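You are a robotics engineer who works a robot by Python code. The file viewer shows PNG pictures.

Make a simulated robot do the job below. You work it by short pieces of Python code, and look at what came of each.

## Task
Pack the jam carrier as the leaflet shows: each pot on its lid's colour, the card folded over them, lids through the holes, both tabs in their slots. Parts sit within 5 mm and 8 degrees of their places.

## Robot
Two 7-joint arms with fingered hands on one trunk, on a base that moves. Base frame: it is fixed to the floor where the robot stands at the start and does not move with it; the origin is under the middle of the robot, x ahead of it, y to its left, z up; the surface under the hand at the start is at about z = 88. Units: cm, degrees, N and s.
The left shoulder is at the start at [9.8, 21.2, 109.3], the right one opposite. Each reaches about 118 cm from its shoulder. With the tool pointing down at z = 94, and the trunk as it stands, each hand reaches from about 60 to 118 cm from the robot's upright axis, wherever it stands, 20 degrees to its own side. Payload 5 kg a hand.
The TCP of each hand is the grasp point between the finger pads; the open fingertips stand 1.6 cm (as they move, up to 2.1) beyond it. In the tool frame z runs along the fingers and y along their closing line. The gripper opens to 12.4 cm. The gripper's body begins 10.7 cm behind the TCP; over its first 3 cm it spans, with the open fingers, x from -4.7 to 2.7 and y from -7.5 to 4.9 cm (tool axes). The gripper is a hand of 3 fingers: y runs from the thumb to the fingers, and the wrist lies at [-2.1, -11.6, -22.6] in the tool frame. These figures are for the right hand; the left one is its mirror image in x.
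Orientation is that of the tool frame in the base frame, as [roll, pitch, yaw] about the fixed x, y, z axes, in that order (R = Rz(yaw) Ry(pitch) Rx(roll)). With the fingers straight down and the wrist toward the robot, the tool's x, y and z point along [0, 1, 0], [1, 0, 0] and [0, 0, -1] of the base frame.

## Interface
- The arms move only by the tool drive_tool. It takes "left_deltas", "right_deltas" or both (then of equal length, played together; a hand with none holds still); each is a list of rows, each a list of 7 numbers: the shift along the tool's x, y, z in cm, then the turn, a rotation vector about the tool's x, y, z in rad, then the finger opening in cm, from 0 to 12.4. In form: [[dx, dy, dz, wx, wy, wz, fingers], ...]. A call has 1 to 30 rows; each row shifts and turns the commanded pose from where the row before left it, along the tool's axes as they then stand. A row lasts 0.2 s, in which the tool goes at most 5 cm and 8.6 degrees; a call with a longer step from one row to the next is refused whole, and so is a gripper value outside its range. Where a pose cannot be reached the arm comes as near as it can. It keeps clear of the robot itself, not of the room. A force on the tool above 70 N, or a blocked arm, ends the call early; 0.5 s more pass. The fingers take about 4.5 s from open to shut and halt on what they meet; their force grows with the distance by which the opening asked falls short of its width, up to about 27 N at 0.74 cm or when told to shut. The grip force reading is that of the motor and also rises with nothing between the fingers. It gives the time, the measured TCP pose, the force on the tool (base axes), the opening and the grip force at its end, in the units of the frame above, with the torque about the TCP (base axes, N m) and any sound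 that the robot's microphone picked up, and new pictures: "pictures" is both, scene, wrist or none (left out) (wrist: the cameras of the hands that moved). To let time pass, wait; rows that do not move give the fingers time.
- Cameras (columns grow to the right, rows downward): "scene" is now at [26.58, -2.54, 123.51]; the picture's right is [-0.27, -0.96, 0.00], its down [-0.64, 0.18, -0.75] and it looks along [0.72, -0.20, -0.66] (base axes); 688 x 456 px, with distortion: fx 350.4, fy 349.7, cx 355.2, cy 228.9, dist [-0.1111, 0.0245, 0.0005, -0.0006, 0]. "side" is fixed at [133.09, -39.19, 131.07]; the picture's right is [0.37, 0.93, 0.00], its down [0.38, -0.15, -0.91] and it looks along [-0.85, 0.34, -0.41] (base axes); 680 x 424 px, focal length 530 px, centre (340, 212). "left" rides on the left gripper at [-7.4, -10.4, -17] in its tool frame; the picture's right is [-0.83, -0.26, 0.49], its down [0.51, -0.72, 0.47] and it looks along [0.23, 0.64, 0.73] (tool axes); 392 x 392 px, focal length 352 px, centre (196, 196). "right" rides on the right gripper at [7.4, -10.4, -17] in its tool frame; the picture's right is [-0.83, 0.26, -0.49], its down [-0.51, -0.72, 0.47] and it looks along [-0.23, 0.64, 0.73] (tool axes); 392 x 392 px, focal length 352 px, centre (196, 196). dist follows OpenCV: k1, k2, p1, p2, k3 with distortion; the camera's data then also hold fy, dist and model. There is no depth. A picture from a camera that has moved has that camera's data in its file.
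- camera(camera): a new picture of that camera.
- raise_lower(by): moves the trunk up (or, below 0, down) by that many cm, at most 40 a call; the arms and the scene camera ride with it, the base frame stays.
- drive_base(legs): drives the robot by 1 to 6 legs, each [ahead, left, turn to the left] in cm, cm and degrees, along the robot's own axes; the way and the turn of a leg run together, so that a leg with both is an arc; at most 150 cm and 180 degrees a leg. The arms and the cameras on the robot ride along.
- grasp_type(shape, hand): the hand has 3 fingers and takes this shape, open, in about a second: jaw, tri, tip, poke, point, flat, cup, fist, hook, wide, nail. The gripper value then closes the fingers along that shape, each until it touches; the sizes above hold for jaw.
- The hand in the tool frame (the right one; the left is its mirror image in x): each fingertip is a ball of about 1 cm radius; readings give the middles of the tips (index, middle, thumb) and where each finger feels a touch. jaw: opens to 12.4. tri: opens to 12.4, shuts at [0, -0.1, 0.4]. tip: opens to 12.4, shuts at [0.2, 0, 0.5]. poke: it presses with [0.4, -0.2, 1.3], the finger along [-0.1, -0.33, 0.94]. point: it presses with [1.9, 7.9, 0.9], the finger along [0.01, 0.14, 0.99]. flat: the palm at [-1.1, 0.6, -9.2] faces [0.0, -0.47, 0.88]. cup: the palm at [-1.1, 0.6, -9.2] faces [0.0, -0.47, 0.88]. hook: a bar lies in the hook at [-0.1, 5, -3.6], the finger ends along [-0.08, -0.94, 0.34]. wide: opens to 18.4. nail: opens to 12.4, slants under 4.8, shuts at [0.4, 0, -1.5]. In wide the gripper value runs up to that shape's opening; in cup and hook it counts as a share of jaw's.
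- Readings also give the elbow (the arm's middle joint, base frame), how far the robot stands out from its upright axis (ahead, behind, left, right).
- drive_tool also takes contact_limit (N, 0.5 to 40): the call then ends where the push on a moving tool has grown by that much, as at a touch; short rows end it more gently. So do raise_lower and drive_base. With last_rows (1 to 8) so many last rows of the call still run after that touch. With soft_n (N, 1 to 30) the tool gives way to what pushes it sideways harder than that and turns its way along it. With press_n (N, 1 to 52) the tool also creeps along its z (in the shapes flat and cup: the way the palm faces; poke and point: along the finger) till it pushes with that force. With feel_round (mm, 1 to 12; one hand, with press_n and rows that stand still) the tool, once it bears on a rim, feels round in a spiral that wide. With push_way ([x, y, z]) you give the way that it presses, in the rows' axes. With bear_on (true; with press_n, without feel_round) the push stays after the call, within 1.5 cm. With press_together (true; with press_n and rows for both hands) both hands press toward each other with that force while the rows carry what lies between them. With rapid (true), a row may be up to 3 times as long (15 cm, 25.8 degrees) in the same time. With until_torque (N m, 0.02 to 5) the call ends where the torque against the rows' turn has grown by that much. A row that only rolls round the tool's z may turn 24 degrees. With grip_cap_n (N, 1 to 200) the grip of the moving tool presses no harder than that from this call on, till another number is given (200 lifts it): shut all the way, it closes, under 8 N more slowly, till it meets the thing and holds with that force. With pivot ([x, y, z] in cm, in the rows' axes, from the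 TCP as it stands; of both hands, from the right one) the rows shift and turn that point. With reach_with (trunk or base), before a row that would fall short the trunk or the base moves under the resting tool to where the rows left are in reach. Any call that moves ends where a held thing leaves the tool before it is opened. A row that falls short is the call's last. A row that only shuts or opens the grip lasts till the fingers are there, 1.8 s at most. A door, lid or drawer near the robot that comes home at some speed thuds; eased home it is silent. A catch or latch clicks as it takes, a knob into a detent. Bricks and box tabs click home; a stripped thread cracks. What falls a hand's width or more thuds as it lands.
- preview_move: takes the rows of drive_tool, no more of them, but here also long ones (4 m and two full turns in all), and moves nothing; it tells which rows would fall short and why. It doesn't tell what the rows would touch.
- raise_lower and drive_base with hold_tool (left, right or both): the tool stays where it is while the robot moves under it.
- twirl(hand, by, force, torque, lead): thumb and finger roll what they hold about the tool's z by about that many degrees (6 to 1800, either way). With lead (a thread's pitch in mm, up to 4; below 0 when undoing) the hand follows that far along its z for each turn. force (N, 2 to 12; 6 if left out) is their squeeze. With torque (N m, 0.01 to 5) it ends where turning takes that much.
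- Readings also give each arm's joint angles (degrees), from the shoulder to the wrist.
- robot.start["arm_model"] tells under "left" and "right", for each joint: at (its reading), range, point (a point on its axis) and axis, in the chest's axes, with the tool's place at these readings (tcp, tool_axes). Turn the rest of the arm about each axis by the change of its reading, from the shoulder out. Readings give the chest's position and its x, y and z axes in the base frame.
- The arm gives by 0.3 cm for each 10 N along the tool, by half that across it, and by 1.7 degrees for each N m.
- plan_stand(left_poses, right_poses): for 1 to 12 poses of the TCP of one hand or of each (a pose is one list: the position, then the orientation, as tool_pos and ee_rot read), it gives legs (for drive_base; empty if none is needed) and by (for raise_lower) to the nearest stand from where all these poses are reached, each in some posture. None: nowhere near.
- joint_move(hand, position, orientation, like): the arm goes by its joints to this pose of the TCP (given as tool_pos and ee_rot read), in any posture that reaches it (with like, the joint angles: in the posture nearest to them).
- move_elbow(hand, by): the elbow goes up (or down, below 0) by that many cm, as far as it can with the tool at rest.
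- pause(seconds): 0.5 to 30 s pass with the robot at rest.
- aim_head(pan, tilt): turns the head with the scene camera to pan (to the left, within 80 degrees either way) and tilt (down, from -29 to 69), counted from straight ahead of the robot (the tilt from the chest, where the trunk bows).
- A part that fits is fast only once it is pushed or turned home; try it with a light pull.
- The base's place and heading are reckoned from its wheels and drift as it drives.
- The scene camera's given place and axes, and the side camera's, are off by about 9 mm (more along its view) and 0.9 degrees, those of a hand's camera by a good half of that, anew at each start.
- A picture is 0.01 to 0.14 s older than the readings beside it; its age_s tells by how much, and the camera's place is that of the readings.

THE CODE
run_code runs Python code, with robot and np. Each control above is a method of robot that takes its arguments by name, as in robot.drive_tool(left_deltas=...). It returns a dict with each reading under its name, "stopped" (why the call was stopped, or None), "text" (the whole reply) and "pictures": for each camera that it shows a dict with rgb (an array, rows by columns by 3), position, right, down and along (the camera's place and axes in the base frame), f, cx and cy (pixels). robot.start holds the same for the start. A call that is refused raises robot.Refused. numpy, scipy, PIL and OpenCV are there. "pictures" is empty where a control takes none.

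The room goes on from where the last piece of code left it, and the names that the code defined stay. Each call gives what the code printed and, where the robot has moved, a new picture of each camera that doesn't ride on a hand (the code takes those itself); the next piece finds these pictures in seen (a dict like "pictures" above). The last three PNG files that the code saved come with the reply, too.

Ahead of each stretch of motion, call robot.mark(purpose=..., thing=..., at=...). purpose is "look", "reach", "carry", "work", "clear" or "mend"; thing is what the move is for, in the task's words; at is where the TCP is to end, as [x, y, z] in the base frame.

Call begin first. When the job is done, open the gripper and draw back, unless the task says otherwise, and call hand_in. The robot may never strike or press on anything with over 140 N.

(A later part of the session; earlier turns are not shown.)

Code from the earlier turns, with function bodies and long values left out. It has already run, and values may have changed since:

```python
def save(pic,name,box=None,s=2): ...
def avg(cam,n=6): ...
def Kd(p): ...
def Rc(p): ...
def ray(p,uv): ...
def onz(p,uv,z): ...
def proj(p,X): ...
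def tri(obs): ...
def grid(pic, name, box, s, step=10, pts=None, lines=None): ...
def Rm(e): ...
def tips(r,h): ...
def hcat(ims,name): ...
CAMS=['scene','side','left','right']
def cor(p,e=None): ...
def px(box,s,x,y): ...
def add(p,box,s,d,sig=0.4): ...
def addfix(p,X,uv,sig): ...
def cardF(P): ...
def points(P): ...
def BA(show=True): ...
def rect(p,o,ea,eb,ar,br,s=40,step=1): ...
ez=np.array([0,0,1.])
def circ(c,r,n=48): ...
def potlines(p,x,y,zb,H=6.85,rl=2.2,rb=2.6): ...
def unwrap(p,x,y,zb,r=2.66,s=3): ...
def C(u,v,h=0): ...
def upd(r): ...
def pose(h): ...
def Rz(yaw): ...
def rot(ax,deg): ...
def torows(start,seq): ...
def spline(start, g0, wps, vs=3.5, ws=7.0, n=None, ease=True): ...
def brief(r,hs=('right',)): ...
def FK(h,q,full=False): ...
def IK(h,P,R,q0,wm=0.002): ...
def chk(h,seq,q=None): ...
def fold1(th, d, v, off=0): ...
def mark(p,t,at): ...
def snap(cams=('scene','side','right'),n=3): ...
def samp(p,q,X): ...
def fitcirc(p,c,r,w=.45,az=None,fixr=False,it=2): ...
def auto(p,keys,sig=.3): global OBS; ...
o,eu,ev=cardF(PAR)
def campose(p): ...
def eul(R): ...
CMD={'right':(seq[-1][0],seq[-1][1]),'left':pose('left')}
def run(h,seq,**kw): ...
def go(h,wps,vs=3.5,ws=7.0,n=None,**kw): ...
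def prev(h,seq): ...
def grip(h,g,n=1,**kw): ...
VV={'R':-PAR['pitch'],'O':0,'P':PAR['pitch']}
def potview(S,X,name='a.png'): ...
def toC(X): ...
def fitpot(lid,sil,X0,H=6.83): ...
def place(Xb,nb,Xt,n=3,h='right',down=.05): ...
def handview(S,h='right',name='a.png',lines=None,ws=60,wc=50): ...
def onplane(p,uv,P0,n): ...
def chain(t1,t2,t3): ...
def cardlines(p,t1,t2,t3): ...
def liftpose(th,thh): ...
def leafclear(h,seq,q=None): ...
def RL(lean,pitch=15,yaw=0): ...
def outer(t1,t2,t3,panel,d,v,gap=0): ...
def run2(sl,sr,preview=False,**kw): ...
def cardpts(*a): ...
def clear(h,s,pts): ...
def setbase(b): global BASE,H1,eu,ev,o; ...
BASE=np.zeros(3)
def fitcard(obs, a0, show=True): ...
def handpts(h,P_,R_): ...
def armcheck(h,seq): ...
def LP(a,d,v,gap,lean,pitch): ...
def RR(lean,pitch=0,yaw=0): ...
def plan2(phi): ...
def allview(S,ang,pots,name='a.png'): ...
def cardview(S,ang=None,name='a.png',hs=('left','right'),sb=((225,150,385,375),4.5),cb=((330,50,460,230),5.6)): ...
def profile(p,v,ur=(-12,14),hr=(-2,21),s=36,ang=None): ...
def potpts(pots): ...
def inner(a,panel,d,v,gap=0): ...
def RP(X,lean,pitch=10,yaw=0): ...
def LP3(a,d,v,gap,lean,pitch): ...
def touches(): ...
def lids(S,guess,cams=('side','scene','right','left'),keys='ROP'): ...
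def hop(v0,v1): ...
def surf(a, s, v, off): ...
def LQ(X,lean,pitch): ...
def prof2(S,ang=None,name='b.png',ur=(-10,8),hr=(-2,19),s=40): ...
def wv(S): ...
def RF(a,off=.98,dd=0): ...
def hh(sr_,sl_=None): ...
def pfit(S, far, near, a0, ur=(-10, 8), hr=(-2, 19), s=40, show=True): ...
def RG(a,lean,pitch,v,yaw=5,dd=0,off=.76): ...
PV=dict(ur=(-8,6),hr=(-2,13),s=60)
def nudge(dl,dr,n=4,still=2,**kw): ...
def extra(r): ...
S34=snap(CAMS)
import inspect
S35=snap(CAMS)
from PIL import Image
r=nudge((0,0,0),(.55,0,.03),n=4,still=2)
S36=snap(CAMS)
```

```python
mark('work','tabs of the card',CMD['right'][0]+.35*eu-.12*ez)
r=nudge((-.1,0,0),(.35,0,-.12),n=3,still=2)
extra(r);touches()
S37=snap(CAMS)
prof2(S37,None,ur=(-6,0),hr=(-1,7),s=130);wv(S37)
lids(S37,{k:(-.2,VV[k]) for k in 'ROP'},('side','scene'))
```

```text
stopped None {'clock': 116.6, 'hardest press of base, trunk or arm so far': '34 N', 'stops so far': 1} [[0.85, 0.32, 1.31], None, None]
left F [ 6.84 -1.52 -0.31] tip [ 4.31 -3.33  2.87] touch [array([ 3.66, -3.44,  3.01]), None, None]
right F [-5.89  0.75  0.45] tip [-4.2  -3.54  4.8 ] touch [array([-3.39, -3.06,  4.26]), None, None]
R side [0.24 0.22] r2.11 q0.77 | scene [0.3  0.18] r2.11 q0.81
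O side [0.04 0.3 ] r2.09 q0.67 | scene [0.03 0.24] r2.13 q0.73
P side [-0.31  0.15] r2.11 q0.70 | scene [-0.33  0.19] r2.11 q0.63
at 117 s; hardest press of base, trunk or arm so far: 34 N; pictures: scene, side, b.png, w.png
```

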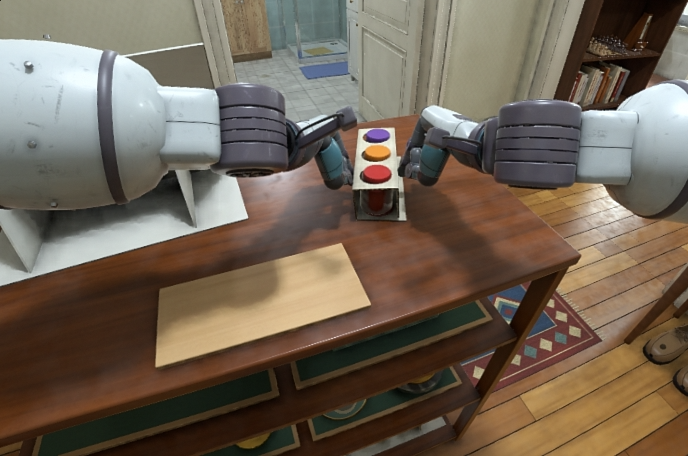

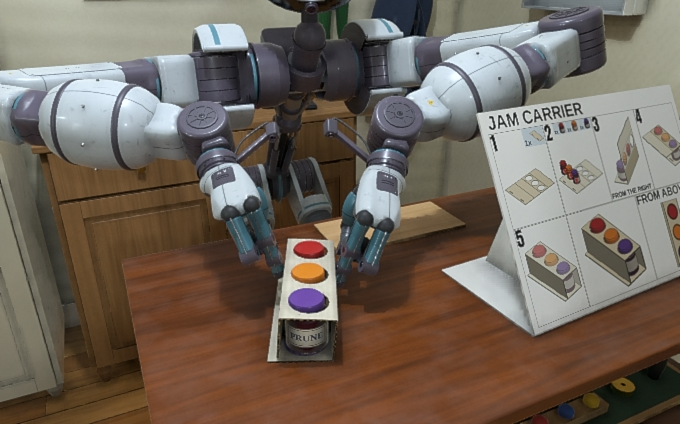

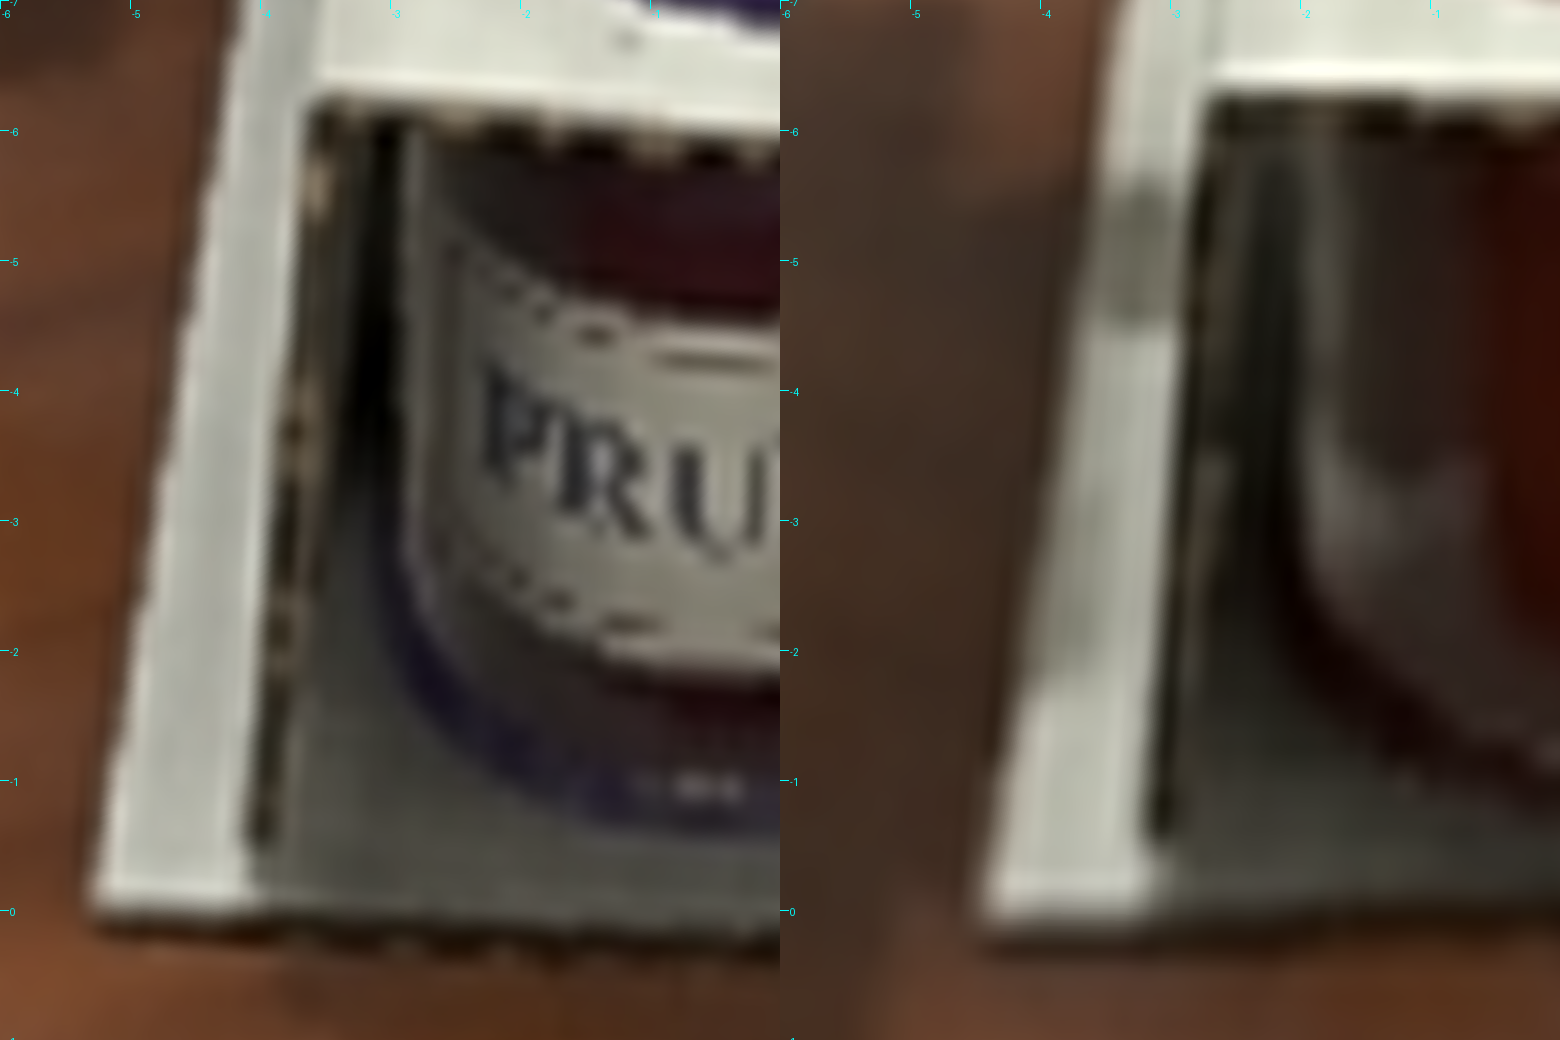

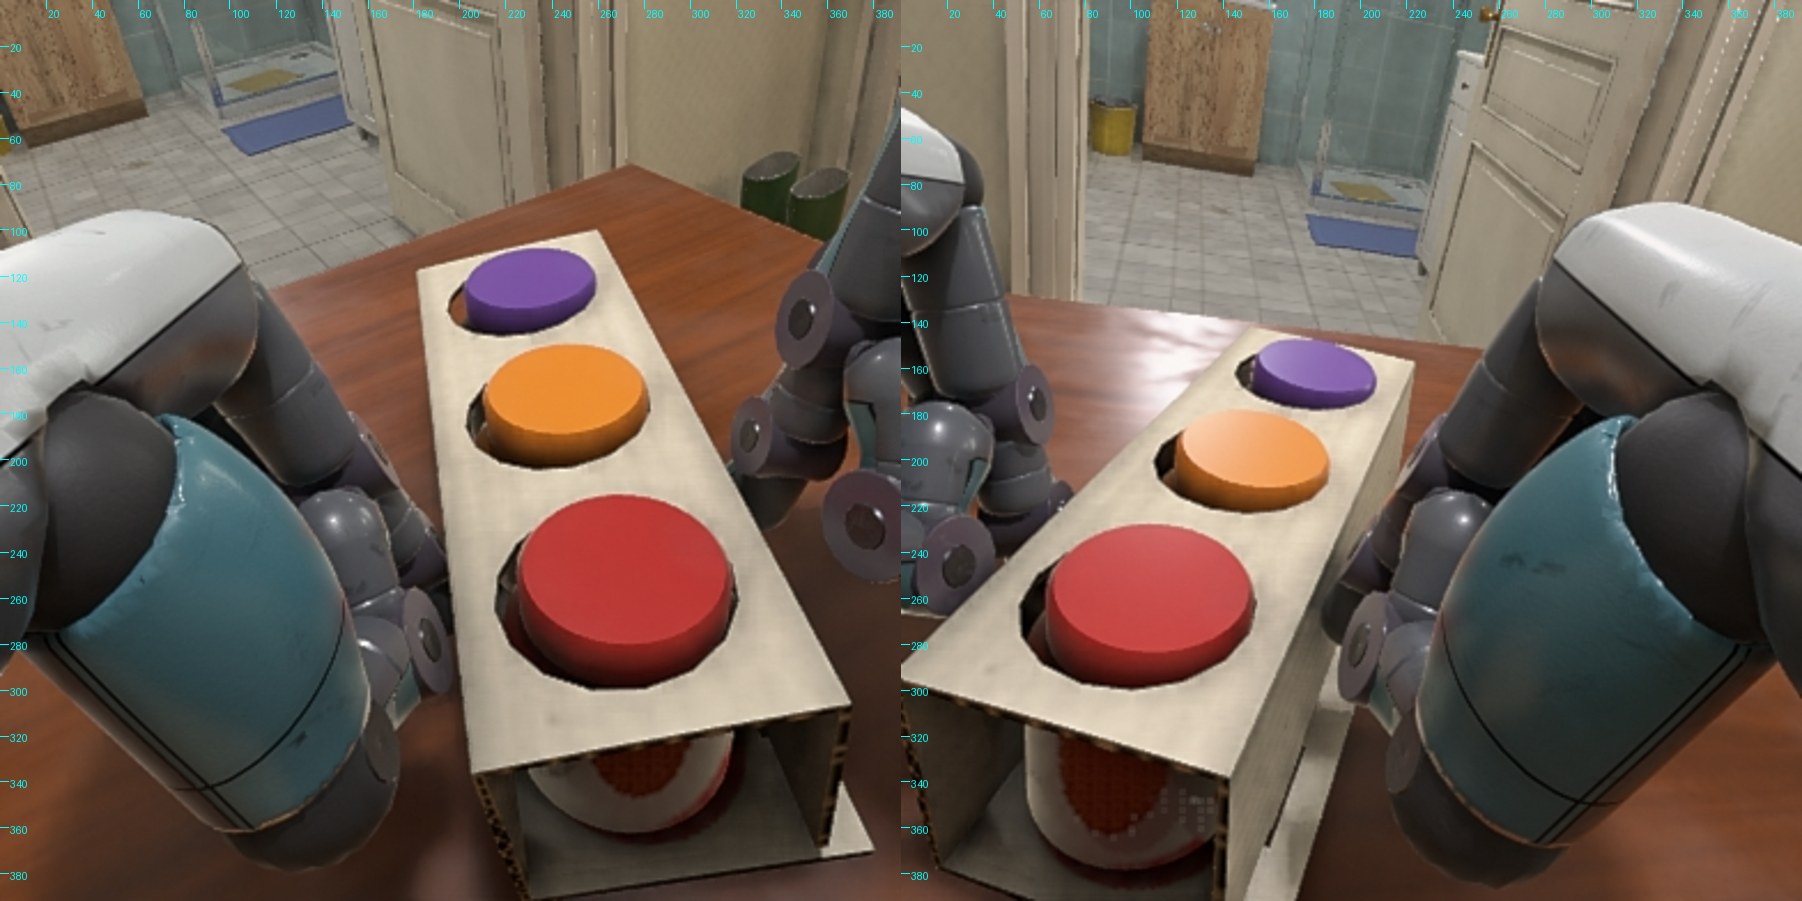

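```python
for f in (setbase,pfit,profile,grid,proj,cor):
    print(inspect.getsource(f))
print(BASE)
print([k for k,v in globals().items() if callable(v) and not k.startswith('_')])
hcat([grid(S37['right'],None,(120,280,220,392),8,10),grid(S37['left'],None,(292,280,392,392),8,10)],'w.png')
prof2(S37,None,**PV)
```

```text
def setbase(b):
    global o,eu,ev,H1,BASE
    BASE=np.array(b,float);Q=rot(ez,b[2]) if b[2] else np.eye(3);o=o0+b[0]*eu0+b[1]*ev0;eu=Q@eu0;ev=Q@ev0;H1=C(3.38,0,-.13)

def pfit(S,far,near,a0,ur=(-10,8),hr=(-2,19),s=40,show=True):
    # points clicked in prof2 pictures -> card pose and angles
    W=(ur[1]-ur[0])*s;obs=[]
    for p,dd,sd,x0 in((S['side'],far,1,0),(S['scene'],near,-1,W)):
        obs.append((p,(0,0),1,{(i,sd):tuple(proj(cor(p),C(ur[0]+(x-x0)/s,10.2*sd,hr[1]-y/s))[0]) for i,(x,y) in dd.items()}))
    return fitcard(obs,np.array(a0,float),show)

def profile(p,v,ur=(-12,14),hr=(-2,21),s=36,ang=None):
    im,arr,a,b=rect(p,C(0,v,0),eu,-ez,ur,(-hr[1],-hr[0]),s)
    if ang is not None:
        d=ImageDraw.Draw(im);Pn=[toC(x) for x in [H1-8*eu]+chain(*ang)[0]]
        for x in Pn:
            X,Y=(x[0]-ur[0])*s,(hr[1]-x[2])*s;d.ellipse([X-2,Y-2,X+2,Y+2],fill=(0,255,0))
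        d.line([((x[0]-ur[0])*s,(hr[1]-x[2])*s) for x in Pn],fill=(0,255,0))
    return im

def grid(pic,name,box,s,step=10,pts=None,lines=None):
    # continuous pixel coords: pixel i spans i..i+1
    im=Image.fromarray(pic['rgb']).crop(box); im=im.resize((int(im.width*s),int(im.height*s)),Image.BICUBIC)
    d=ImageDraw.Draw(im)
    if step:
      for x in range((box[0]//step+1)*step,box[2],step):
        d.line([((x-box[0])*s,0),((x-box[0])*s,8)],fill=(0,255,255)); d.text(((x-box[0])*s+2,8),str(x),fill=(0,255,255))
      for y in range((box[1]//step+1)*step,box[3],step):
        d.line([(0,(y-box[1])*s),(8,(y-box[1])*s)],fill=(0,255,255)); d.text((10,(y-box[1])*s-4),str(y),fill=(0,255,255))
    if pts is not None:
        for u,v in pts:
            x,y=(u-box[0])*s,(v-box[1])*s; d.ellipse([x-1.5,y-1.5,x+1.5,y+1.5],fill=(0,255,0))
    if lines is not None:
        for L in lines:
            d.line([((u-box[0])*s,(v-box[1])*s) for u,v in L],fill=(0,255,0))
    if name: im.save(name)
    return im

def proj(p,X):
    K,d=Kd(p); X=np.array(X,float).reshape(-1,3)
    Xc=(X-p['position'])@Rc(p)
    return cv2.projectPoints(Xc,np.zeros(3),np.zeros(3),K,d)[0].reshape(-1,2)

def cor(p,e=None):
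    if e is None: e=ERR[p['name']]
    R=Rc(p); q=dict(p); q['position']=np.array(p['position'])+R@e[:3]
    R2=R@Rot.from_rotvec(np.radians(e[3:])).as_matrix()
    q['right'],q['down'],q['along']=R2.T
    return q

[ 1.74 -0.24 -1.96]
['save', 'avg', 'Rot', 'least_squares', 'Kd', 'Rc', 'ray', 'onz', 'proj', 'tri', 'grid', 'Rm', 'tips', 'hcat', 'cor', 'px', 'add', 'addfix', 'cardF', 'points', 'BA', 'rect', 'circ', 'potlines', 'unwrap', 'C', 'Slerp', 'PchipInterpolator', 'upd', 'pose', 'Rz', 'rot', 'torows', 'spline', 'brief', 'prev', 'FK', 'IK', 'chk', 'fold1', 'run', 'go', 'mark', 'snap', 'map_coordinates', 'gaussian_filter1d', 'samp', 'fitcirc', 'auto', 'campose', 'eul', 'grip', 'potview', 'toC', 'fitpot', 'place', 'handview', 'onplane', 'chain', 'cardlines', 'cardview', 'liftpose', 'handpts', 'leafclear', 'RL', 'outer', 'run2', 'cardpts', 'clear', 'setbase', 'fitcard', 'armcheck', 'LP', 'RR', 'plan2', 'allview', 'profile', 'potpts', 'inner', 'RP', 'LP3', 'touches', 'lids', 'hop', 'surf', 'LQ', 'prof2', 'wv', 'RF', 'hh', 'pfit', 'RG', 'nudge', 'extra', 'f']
at 117 s; hardest press of base, trunk or arm so far: 34 N; pictures: w.png, b.png
```

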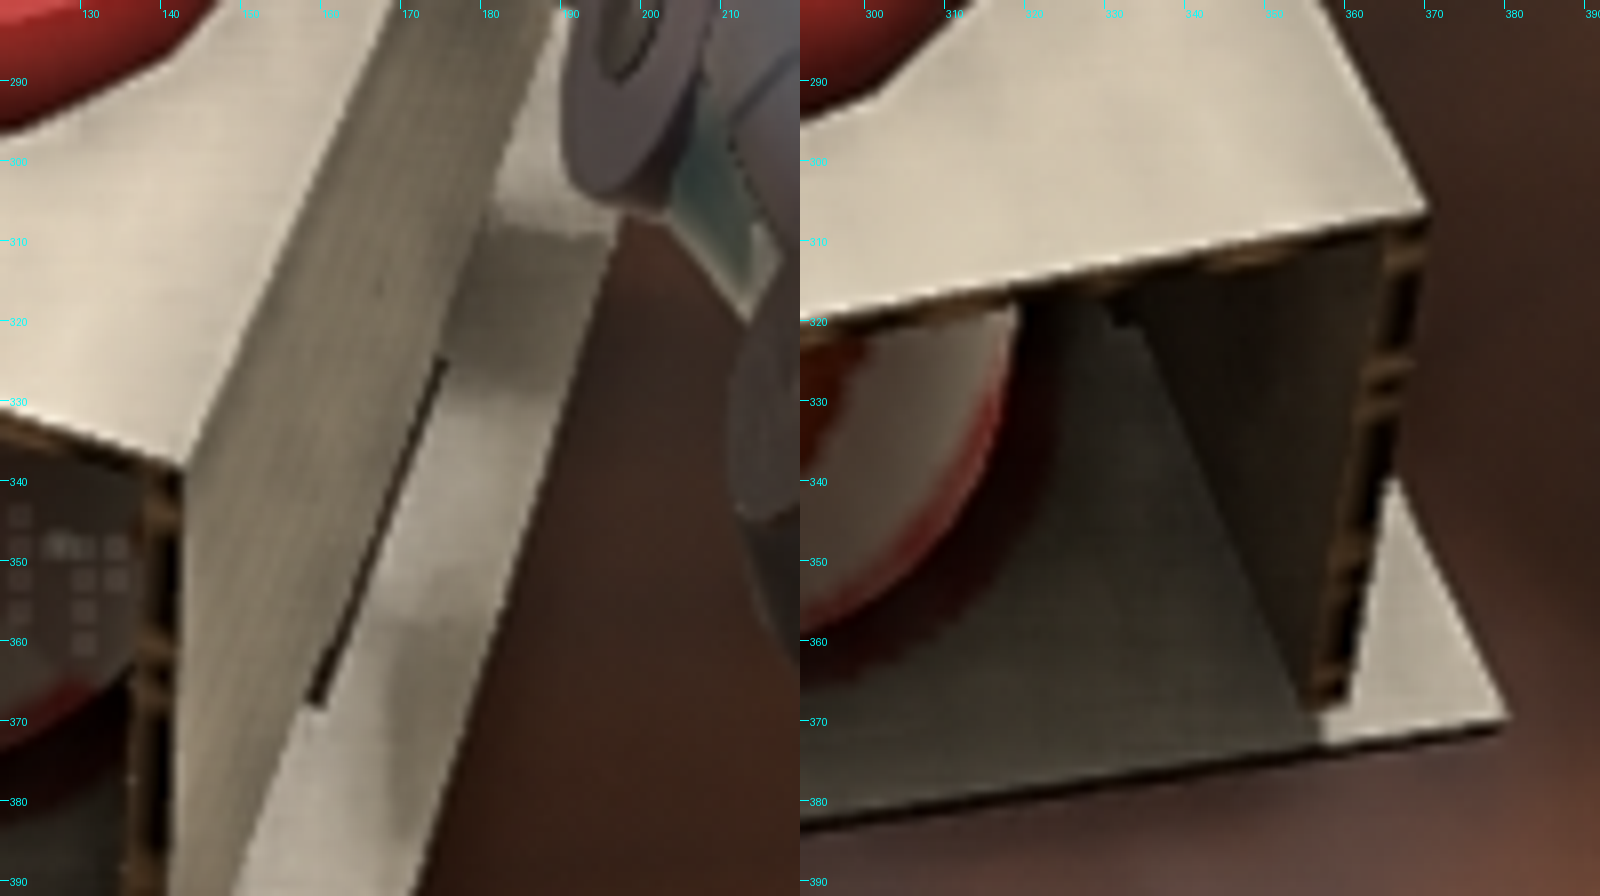

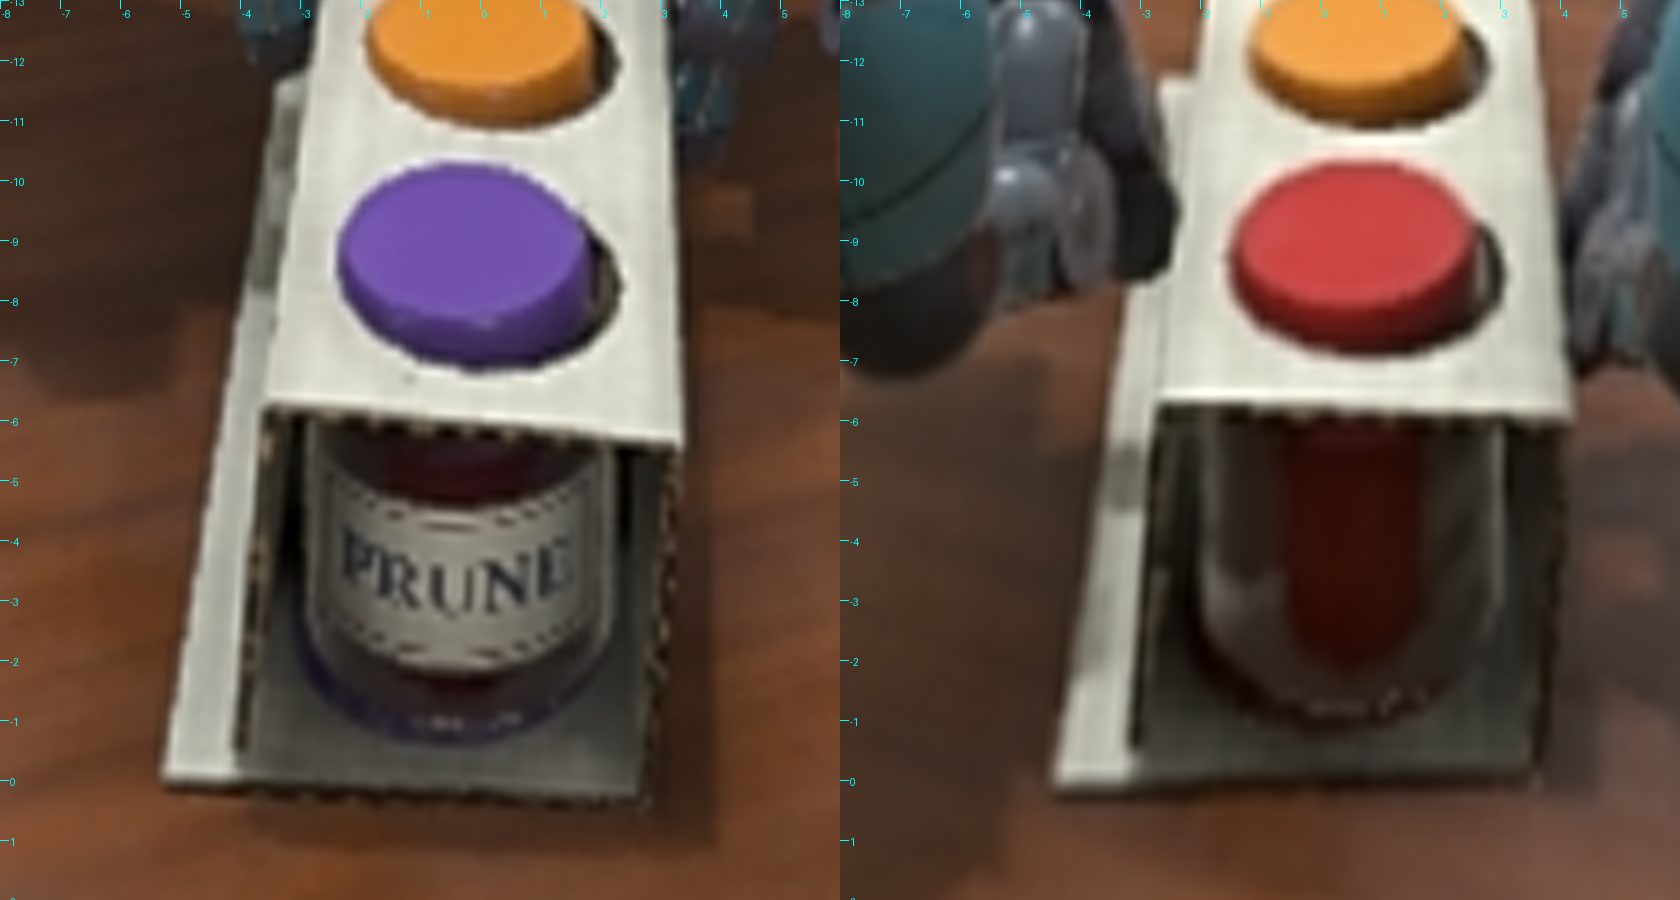

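```python
setbase([1.74-.24,-.24+.2,-4.43])
def onv(p,xy,v):
    p=cor(p);d=ray(p,xy);d=np.array(d).reshape(-1)[:3];t=((C(0,v,0)-p['position'])@ev)/(d@ev);return toC(p['position']+t*d)
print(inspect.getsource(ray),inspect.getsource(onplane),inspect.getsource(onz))
print(toC(cor(S37['left'])['position']),toC(cor(S37['right'])['position']))
prof2(S37,(84.8,91.8,89.5),**PV)
lids(S37,{k:(.2,VV[k]) for k in 'ROP'})
touches()
```

```text
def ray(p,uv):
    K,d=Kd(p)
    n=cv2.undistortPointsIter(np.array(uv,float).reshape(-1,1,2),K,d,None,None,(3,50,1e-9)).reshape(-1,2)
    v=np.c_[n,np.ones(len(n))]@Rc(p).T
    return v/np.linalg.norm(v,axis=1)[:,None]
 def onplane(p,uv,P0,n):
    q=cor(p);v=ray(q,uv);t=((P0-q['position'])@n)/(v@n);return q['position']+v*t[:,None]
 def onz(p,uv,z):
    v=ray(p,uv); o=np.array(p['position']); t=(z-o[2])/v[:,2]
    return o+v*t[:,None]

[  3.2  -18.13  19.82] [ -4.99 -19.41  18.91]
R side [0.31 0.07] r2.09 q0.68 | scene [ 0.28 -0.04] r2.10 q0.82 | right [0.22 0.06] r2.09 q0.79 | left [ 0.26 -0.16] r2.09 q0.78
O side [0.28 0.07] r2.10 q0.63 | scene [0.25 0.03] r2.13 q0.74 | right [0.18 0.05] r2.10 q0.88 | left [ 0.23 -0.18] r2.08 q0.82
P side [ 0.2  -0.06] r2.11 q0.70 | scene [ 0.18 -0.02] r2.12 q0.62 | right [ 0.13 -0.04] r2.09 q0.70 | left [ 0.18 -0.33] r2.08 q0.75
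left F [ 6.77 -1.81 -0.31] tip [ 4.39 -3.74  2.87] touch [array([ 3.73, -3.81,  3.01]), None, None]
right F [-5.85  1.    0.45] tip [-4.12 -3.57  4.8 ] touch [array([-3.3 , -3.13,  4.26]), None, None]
at 117 s; hardest press of base, trunk or arm so far: 34 N; pictures: b.png
```

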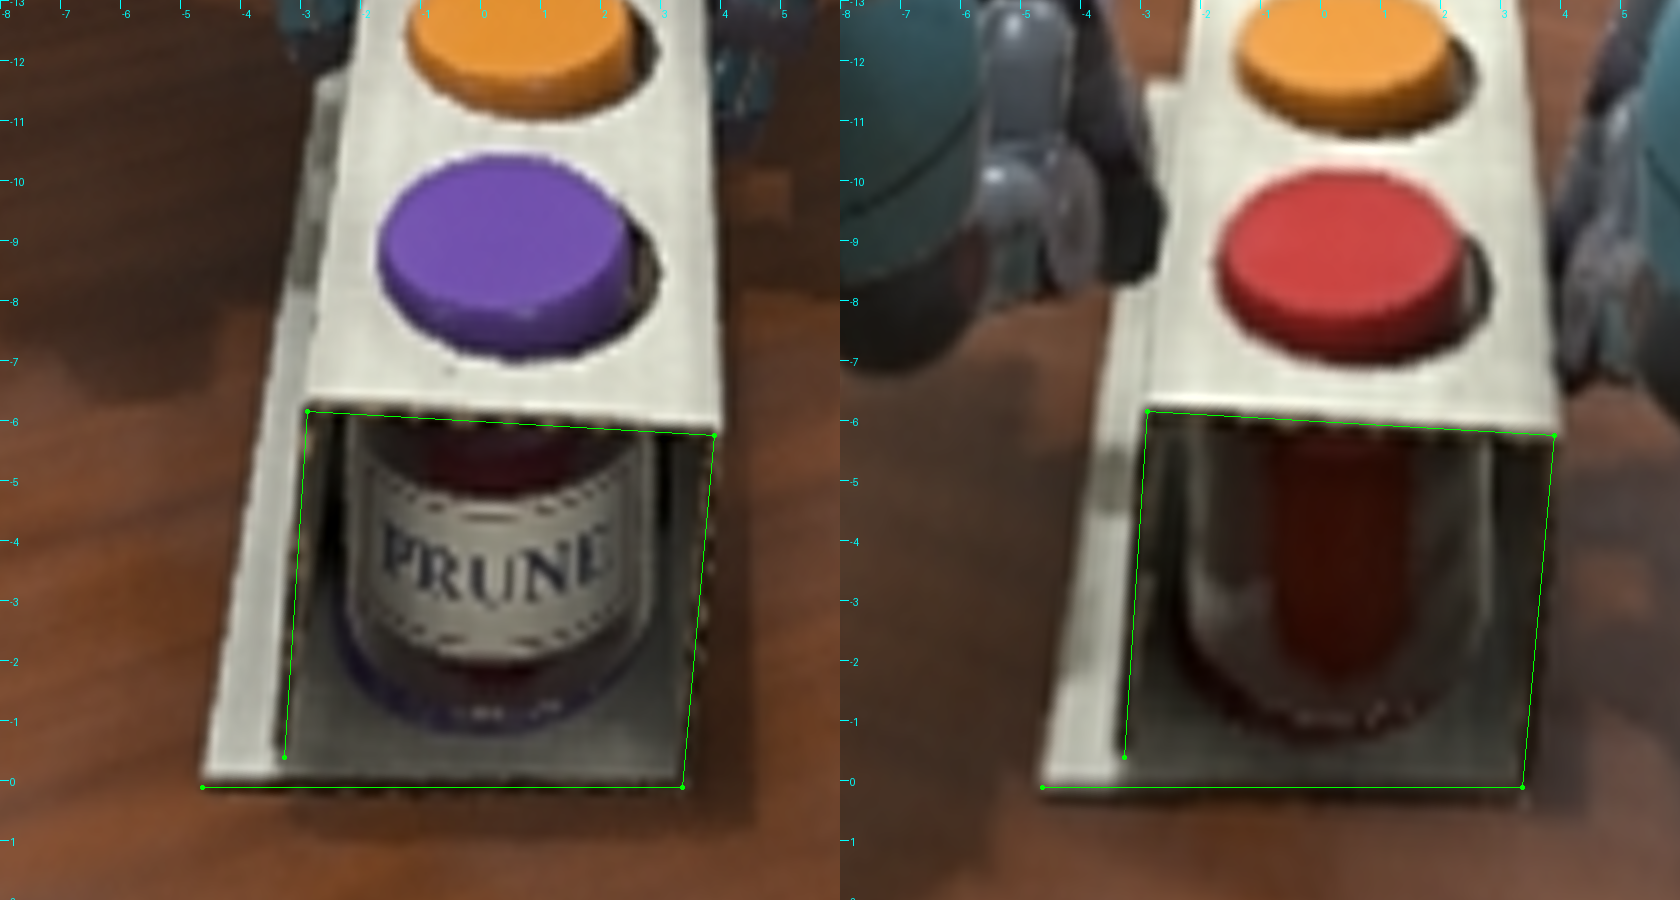

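```python
mark('work','tabs into their slots',CMD['right'][0]-.6*ez)
r=nudge((0,-.1,0),(0,.05,-.6),n=4,still=2)
extra(r);touches()
S38=snap(CAMS)
prof2(S38,None,**PV)
hcat([grid(S38['right'],None,(120,280,220,392),8,10),grid(S38['left'],None,(292,280,392,392),8,10)],'w.png')
lids(S38,{k:(.2,VV[k]) for k in 'ROP'},('side','scene'))
```

```text
stopped None {'clock': 117.9, 'hardest press of base, trunk or arm so far': '34 N', 'stops so far': 1} [[0.92, 0.4, 1.2], None, None]
left F [7.44 0.45 0.33] tip [ 4.47 -3.77  3.01] touch [array([ 3.95, -3.76,  3.08]), None, None]
right F [-5.87  0.56  3.66] tip [-3.77 -3.44  4.12] touch [array([-3.11, -2.97,  3.78]), None, None]
R side [0.28 0.04] r2.10 q0.73 | scene [ 0.27 -0.01] r2.11 q0.82
O side [0.25 0.03] r2.10 q0.63 | scene [0.25 0.06] r2.13 q0.67
P side [ 0.21 -0.09] r2.10 q0.73 | scene [ 0.2 -0. ] r2.11 q0.63
at 118 s; hardest press of base, trunk or arm so far: 34 N; pictures: scene, side, b.png, w.png
```

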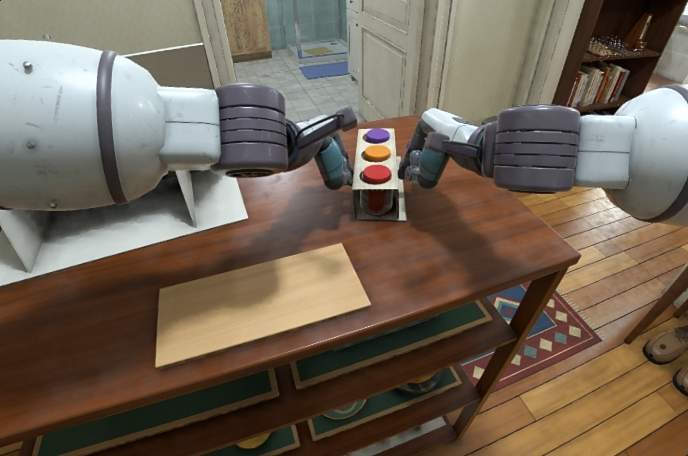

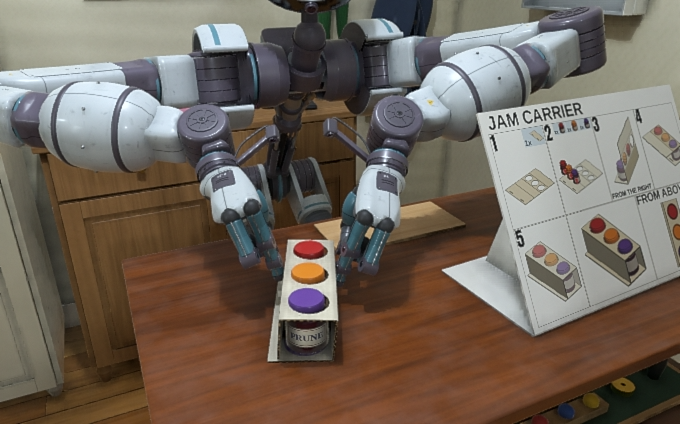

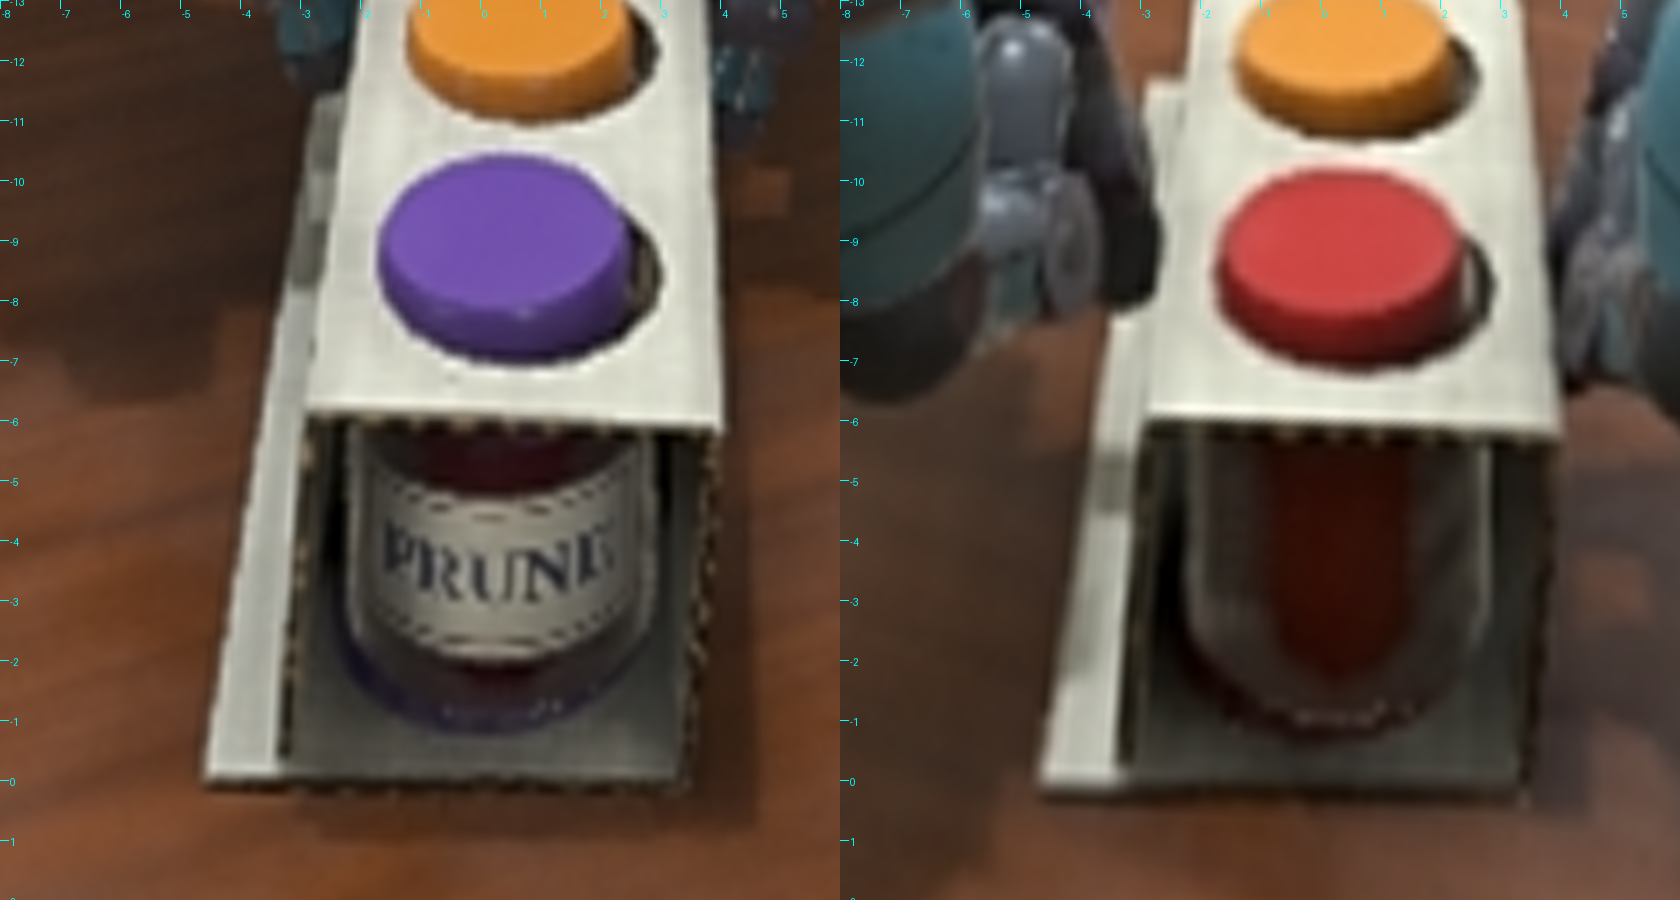

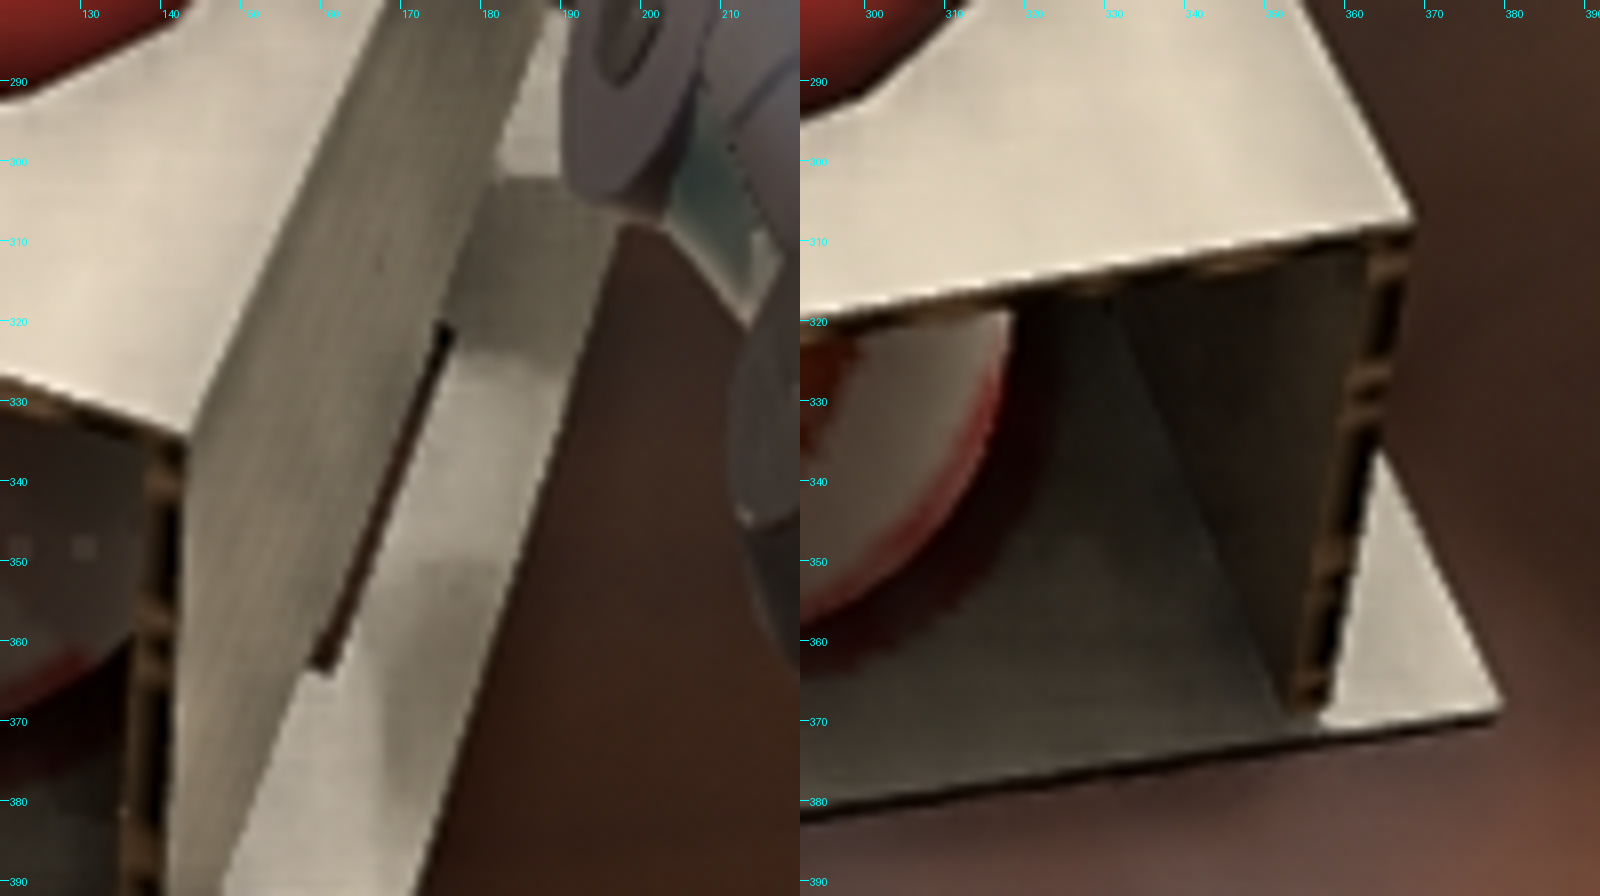

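```python
print(r['text'])
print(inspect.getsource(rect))
ims=[]
for S in (S37,S38):
    im,arr,a,b=rect(S['right'],C(0,0,0),-eu,-ev,(2.4,5.2),(2.5,8.5),150);ims.append(im)
    pr=np.array(im).astype(float)[350:550].mean(axis=(0,2));print([(round(-(2.4+i/150),2),int(pr[i])) for i in range(90,360,6)])
hcat(ims,'w.png')
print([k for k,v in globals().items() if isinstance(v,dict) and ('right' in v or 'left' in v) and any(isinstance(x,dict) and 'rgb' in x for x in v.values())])
```

```text
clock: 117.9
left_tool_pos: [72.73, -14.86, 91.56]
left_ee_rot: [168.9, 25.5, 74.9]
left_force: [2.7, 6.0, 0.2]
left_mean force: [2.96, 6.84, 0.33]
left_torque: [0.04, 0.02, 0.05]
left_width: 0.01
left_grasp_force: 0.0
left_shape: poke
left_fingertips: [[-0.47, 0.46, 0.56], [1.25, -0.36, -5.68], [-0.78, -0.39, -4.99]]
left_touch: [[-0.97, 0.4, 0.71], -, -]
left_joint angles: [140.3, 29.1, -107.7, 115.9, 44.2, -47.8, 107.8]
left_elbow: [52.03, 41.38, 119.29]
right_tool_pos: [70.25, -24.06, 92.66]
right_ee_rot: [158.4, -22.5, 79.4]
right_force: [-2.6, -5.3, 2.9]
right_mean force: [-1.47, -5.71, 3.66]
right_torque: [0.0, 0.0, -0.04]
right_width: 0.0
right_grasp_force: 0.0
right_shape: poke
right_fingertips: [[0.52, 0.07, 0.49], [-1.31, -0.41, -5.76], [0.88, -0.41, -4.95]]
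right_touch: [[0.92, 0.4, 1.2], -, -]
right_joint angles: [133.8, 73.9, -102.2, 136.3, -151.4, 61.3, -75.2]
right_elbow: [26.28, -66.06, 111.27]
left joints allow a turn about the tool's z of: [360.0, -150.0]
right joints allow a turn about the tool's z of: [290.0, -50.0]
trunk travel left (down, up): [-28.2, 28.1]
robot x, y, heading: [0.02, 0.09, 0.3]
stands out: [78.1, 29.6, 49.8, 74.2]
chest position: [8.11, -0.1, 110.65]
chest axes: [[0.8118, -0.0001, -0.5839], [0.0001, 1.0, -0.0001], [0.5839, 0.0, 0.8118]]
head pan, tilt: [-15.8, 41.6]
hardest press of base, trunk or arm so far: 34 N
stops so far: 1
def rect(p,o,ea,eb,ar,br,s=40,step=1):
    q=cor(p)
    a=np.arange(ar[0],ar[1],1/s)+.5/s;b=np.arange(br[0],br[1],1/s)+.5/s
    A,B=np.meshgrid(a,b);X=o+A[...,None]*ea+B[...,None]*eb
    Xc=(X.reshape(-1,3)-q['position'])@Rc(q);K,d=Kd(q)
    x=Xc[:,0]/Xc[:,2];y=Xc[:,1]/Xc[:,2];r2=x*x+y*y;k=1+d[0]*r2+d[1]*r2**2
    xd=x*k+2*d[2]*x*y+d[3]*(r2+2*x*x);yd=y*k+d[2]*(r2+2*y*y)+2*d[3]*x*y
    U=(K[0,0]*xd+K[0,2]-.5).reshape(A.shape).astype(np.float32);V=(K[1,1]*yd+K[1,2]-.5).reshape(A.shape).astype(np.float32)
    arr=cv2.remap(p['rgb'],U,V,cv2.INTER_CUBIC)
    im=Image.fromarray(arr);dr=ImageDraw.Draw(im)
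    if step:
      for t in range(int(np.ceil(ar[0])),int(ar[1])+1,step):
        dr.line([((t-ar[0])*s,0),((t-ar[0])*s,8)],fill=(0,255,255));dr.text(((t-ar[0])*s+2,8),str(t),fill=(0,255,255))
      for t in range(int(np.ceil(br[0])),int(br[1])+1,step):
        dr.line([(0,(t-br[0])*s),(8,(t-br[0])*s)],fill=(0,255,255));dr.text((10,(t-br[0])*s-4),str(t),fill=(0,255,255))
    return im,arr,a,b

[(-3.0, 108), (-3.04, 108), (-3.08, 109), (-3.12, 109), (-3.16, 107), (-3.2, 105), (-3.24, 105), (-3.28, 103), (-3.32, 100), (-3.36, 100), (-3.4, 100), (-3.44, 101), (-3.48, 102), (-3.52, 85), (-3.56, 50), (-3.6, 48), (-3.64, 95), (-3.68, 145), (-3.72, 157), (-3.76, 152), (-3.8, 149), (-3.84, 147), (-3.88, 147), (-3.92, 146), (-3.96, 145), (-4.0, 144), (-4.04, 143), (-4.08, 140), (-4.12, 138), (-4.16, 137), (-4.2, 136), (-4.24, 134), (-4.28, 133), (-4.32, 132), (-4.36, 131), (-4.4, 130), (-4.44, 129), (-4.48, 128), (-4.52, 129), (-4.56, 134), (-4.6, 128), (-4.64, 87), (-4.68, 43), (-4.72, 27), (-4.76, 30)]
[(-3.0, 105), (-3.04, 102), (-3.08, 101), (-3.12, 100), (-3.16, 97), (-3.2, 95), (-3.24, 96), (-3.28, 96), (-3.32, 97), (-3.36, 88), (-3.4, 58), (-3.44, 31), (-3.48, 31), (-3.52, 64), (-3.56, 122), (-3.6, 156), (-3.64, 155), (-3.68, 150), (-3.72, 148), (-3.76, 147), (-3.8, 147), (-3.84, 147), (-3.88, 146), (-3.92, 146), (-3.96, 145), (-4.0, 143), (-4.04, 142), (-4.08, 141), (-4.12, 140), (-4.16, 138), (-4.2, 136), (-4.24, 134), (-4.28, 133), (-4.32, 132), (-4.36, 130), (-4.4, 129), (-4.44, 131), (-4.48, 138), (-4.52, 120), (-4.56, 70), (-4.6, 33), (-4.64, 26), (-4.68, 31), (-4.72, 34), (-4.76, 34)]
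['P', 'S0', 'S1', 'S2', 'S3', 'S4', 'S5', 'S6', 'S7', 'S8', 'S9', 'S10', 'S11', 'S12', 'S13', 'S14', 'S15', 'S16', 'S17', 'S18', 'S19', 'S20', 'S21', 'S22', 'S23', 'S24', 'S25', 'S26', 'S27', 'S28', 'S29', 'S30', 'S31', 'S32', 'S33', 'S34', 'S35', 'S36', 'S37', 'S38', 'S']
at 118 s; hardest press of base, trunk or arm so far: 34 N; pictures: w.png
```

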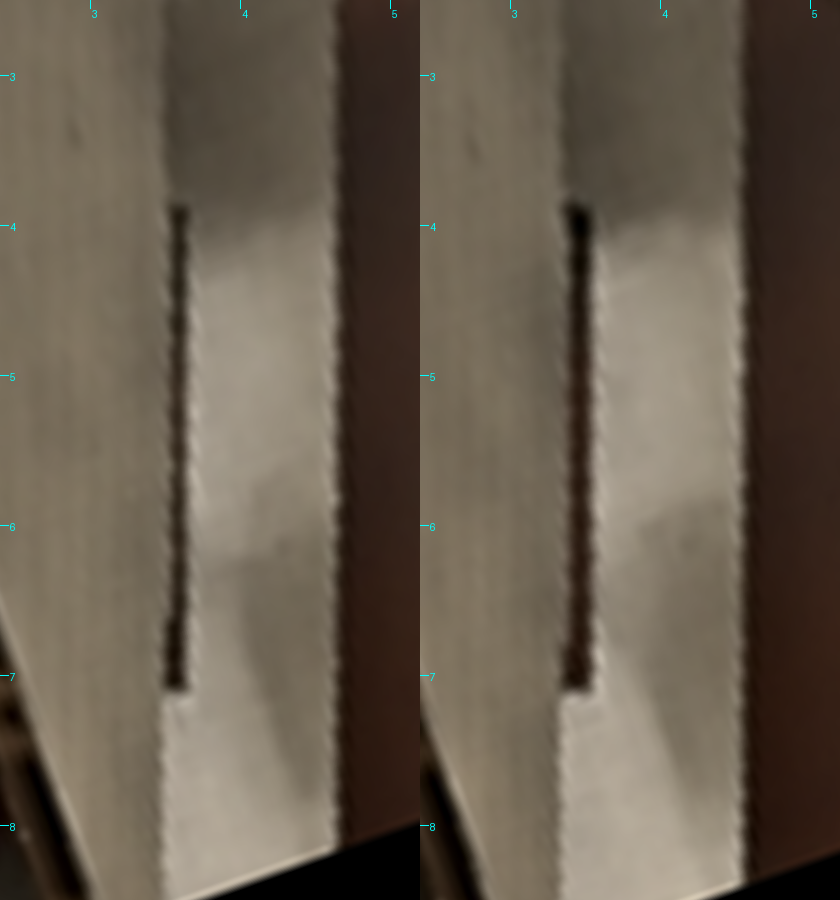

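```python
Bn=BASE.copy();setbase([0,0,0])
ims=[];
for i in range(1,18):
    S=globals()['S%d'%i]
    for c in('right','left'):
        if c not in S: continue
        for vv in(-5.5,5.5):
            q=cor(S[c]);X=C(-3.38,vv,0);uv=proj(q,X)[0];dist=np.linalg.norm(X-q['position'])
            if (X-q['position'])@np.array(q['along'])>0 and 10<uv[0]<382 and 10<uv[1]<382 and dist<36:
                print(len(ims),i,c,vv,uv.round(),round(dist,1),toC(q['position']).round(1))
                ims.append(rect(S[c],C(0,vv,0),-eu,-ev,(2.4,5.4),(-2.5,2.5),50)[0])
setbase(Bn)
W=Image.new('RGB',(150*10,250*((len(ims)+9)//10)))
for i,im in enumerate(ims): W.paste(im,(150*(i%10),250*(i//10)))
W.save('w.png')
```

```text
0 3 right -5.5 [199. 337.] 25.7 [ -3.6 -18.8  22. ]
1 3 right 5.5 [304. 303.] 32.8 [ -3.6 -18.8  22. ]
2 4 right -5.5 [204. 341.] 25.8 [ -2.5 -20.5  21. ]
3 4 right 5.5 [301. 308.] 33.4 [ -2.5 -20.5  21. ]
4 6 right -5.5 [112. 370.] 22.7 [ -3.1 -12.4  21.6]
5 6 right 5.5 [252. 317.] 28.1 [ -3.1 -12.4  21.6]
6 7 right -5.5 [119. 370.] 21.4 [ -2.8 -12.4  20.3]
7 7 right 5.5 [263. 315.] 27.0 [ -2.8 -12.4  20.3]
8 9 right 5.5 [180. 348.] 24.3 [-2.5 -5.9 21.4]
9 11 right 5.5 [361. 348.] 32.8 [19.6 -7.2 19.7]
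at 118 s; hardest press of base, trunk or arm so far: 34 N; pictures: w.png
```

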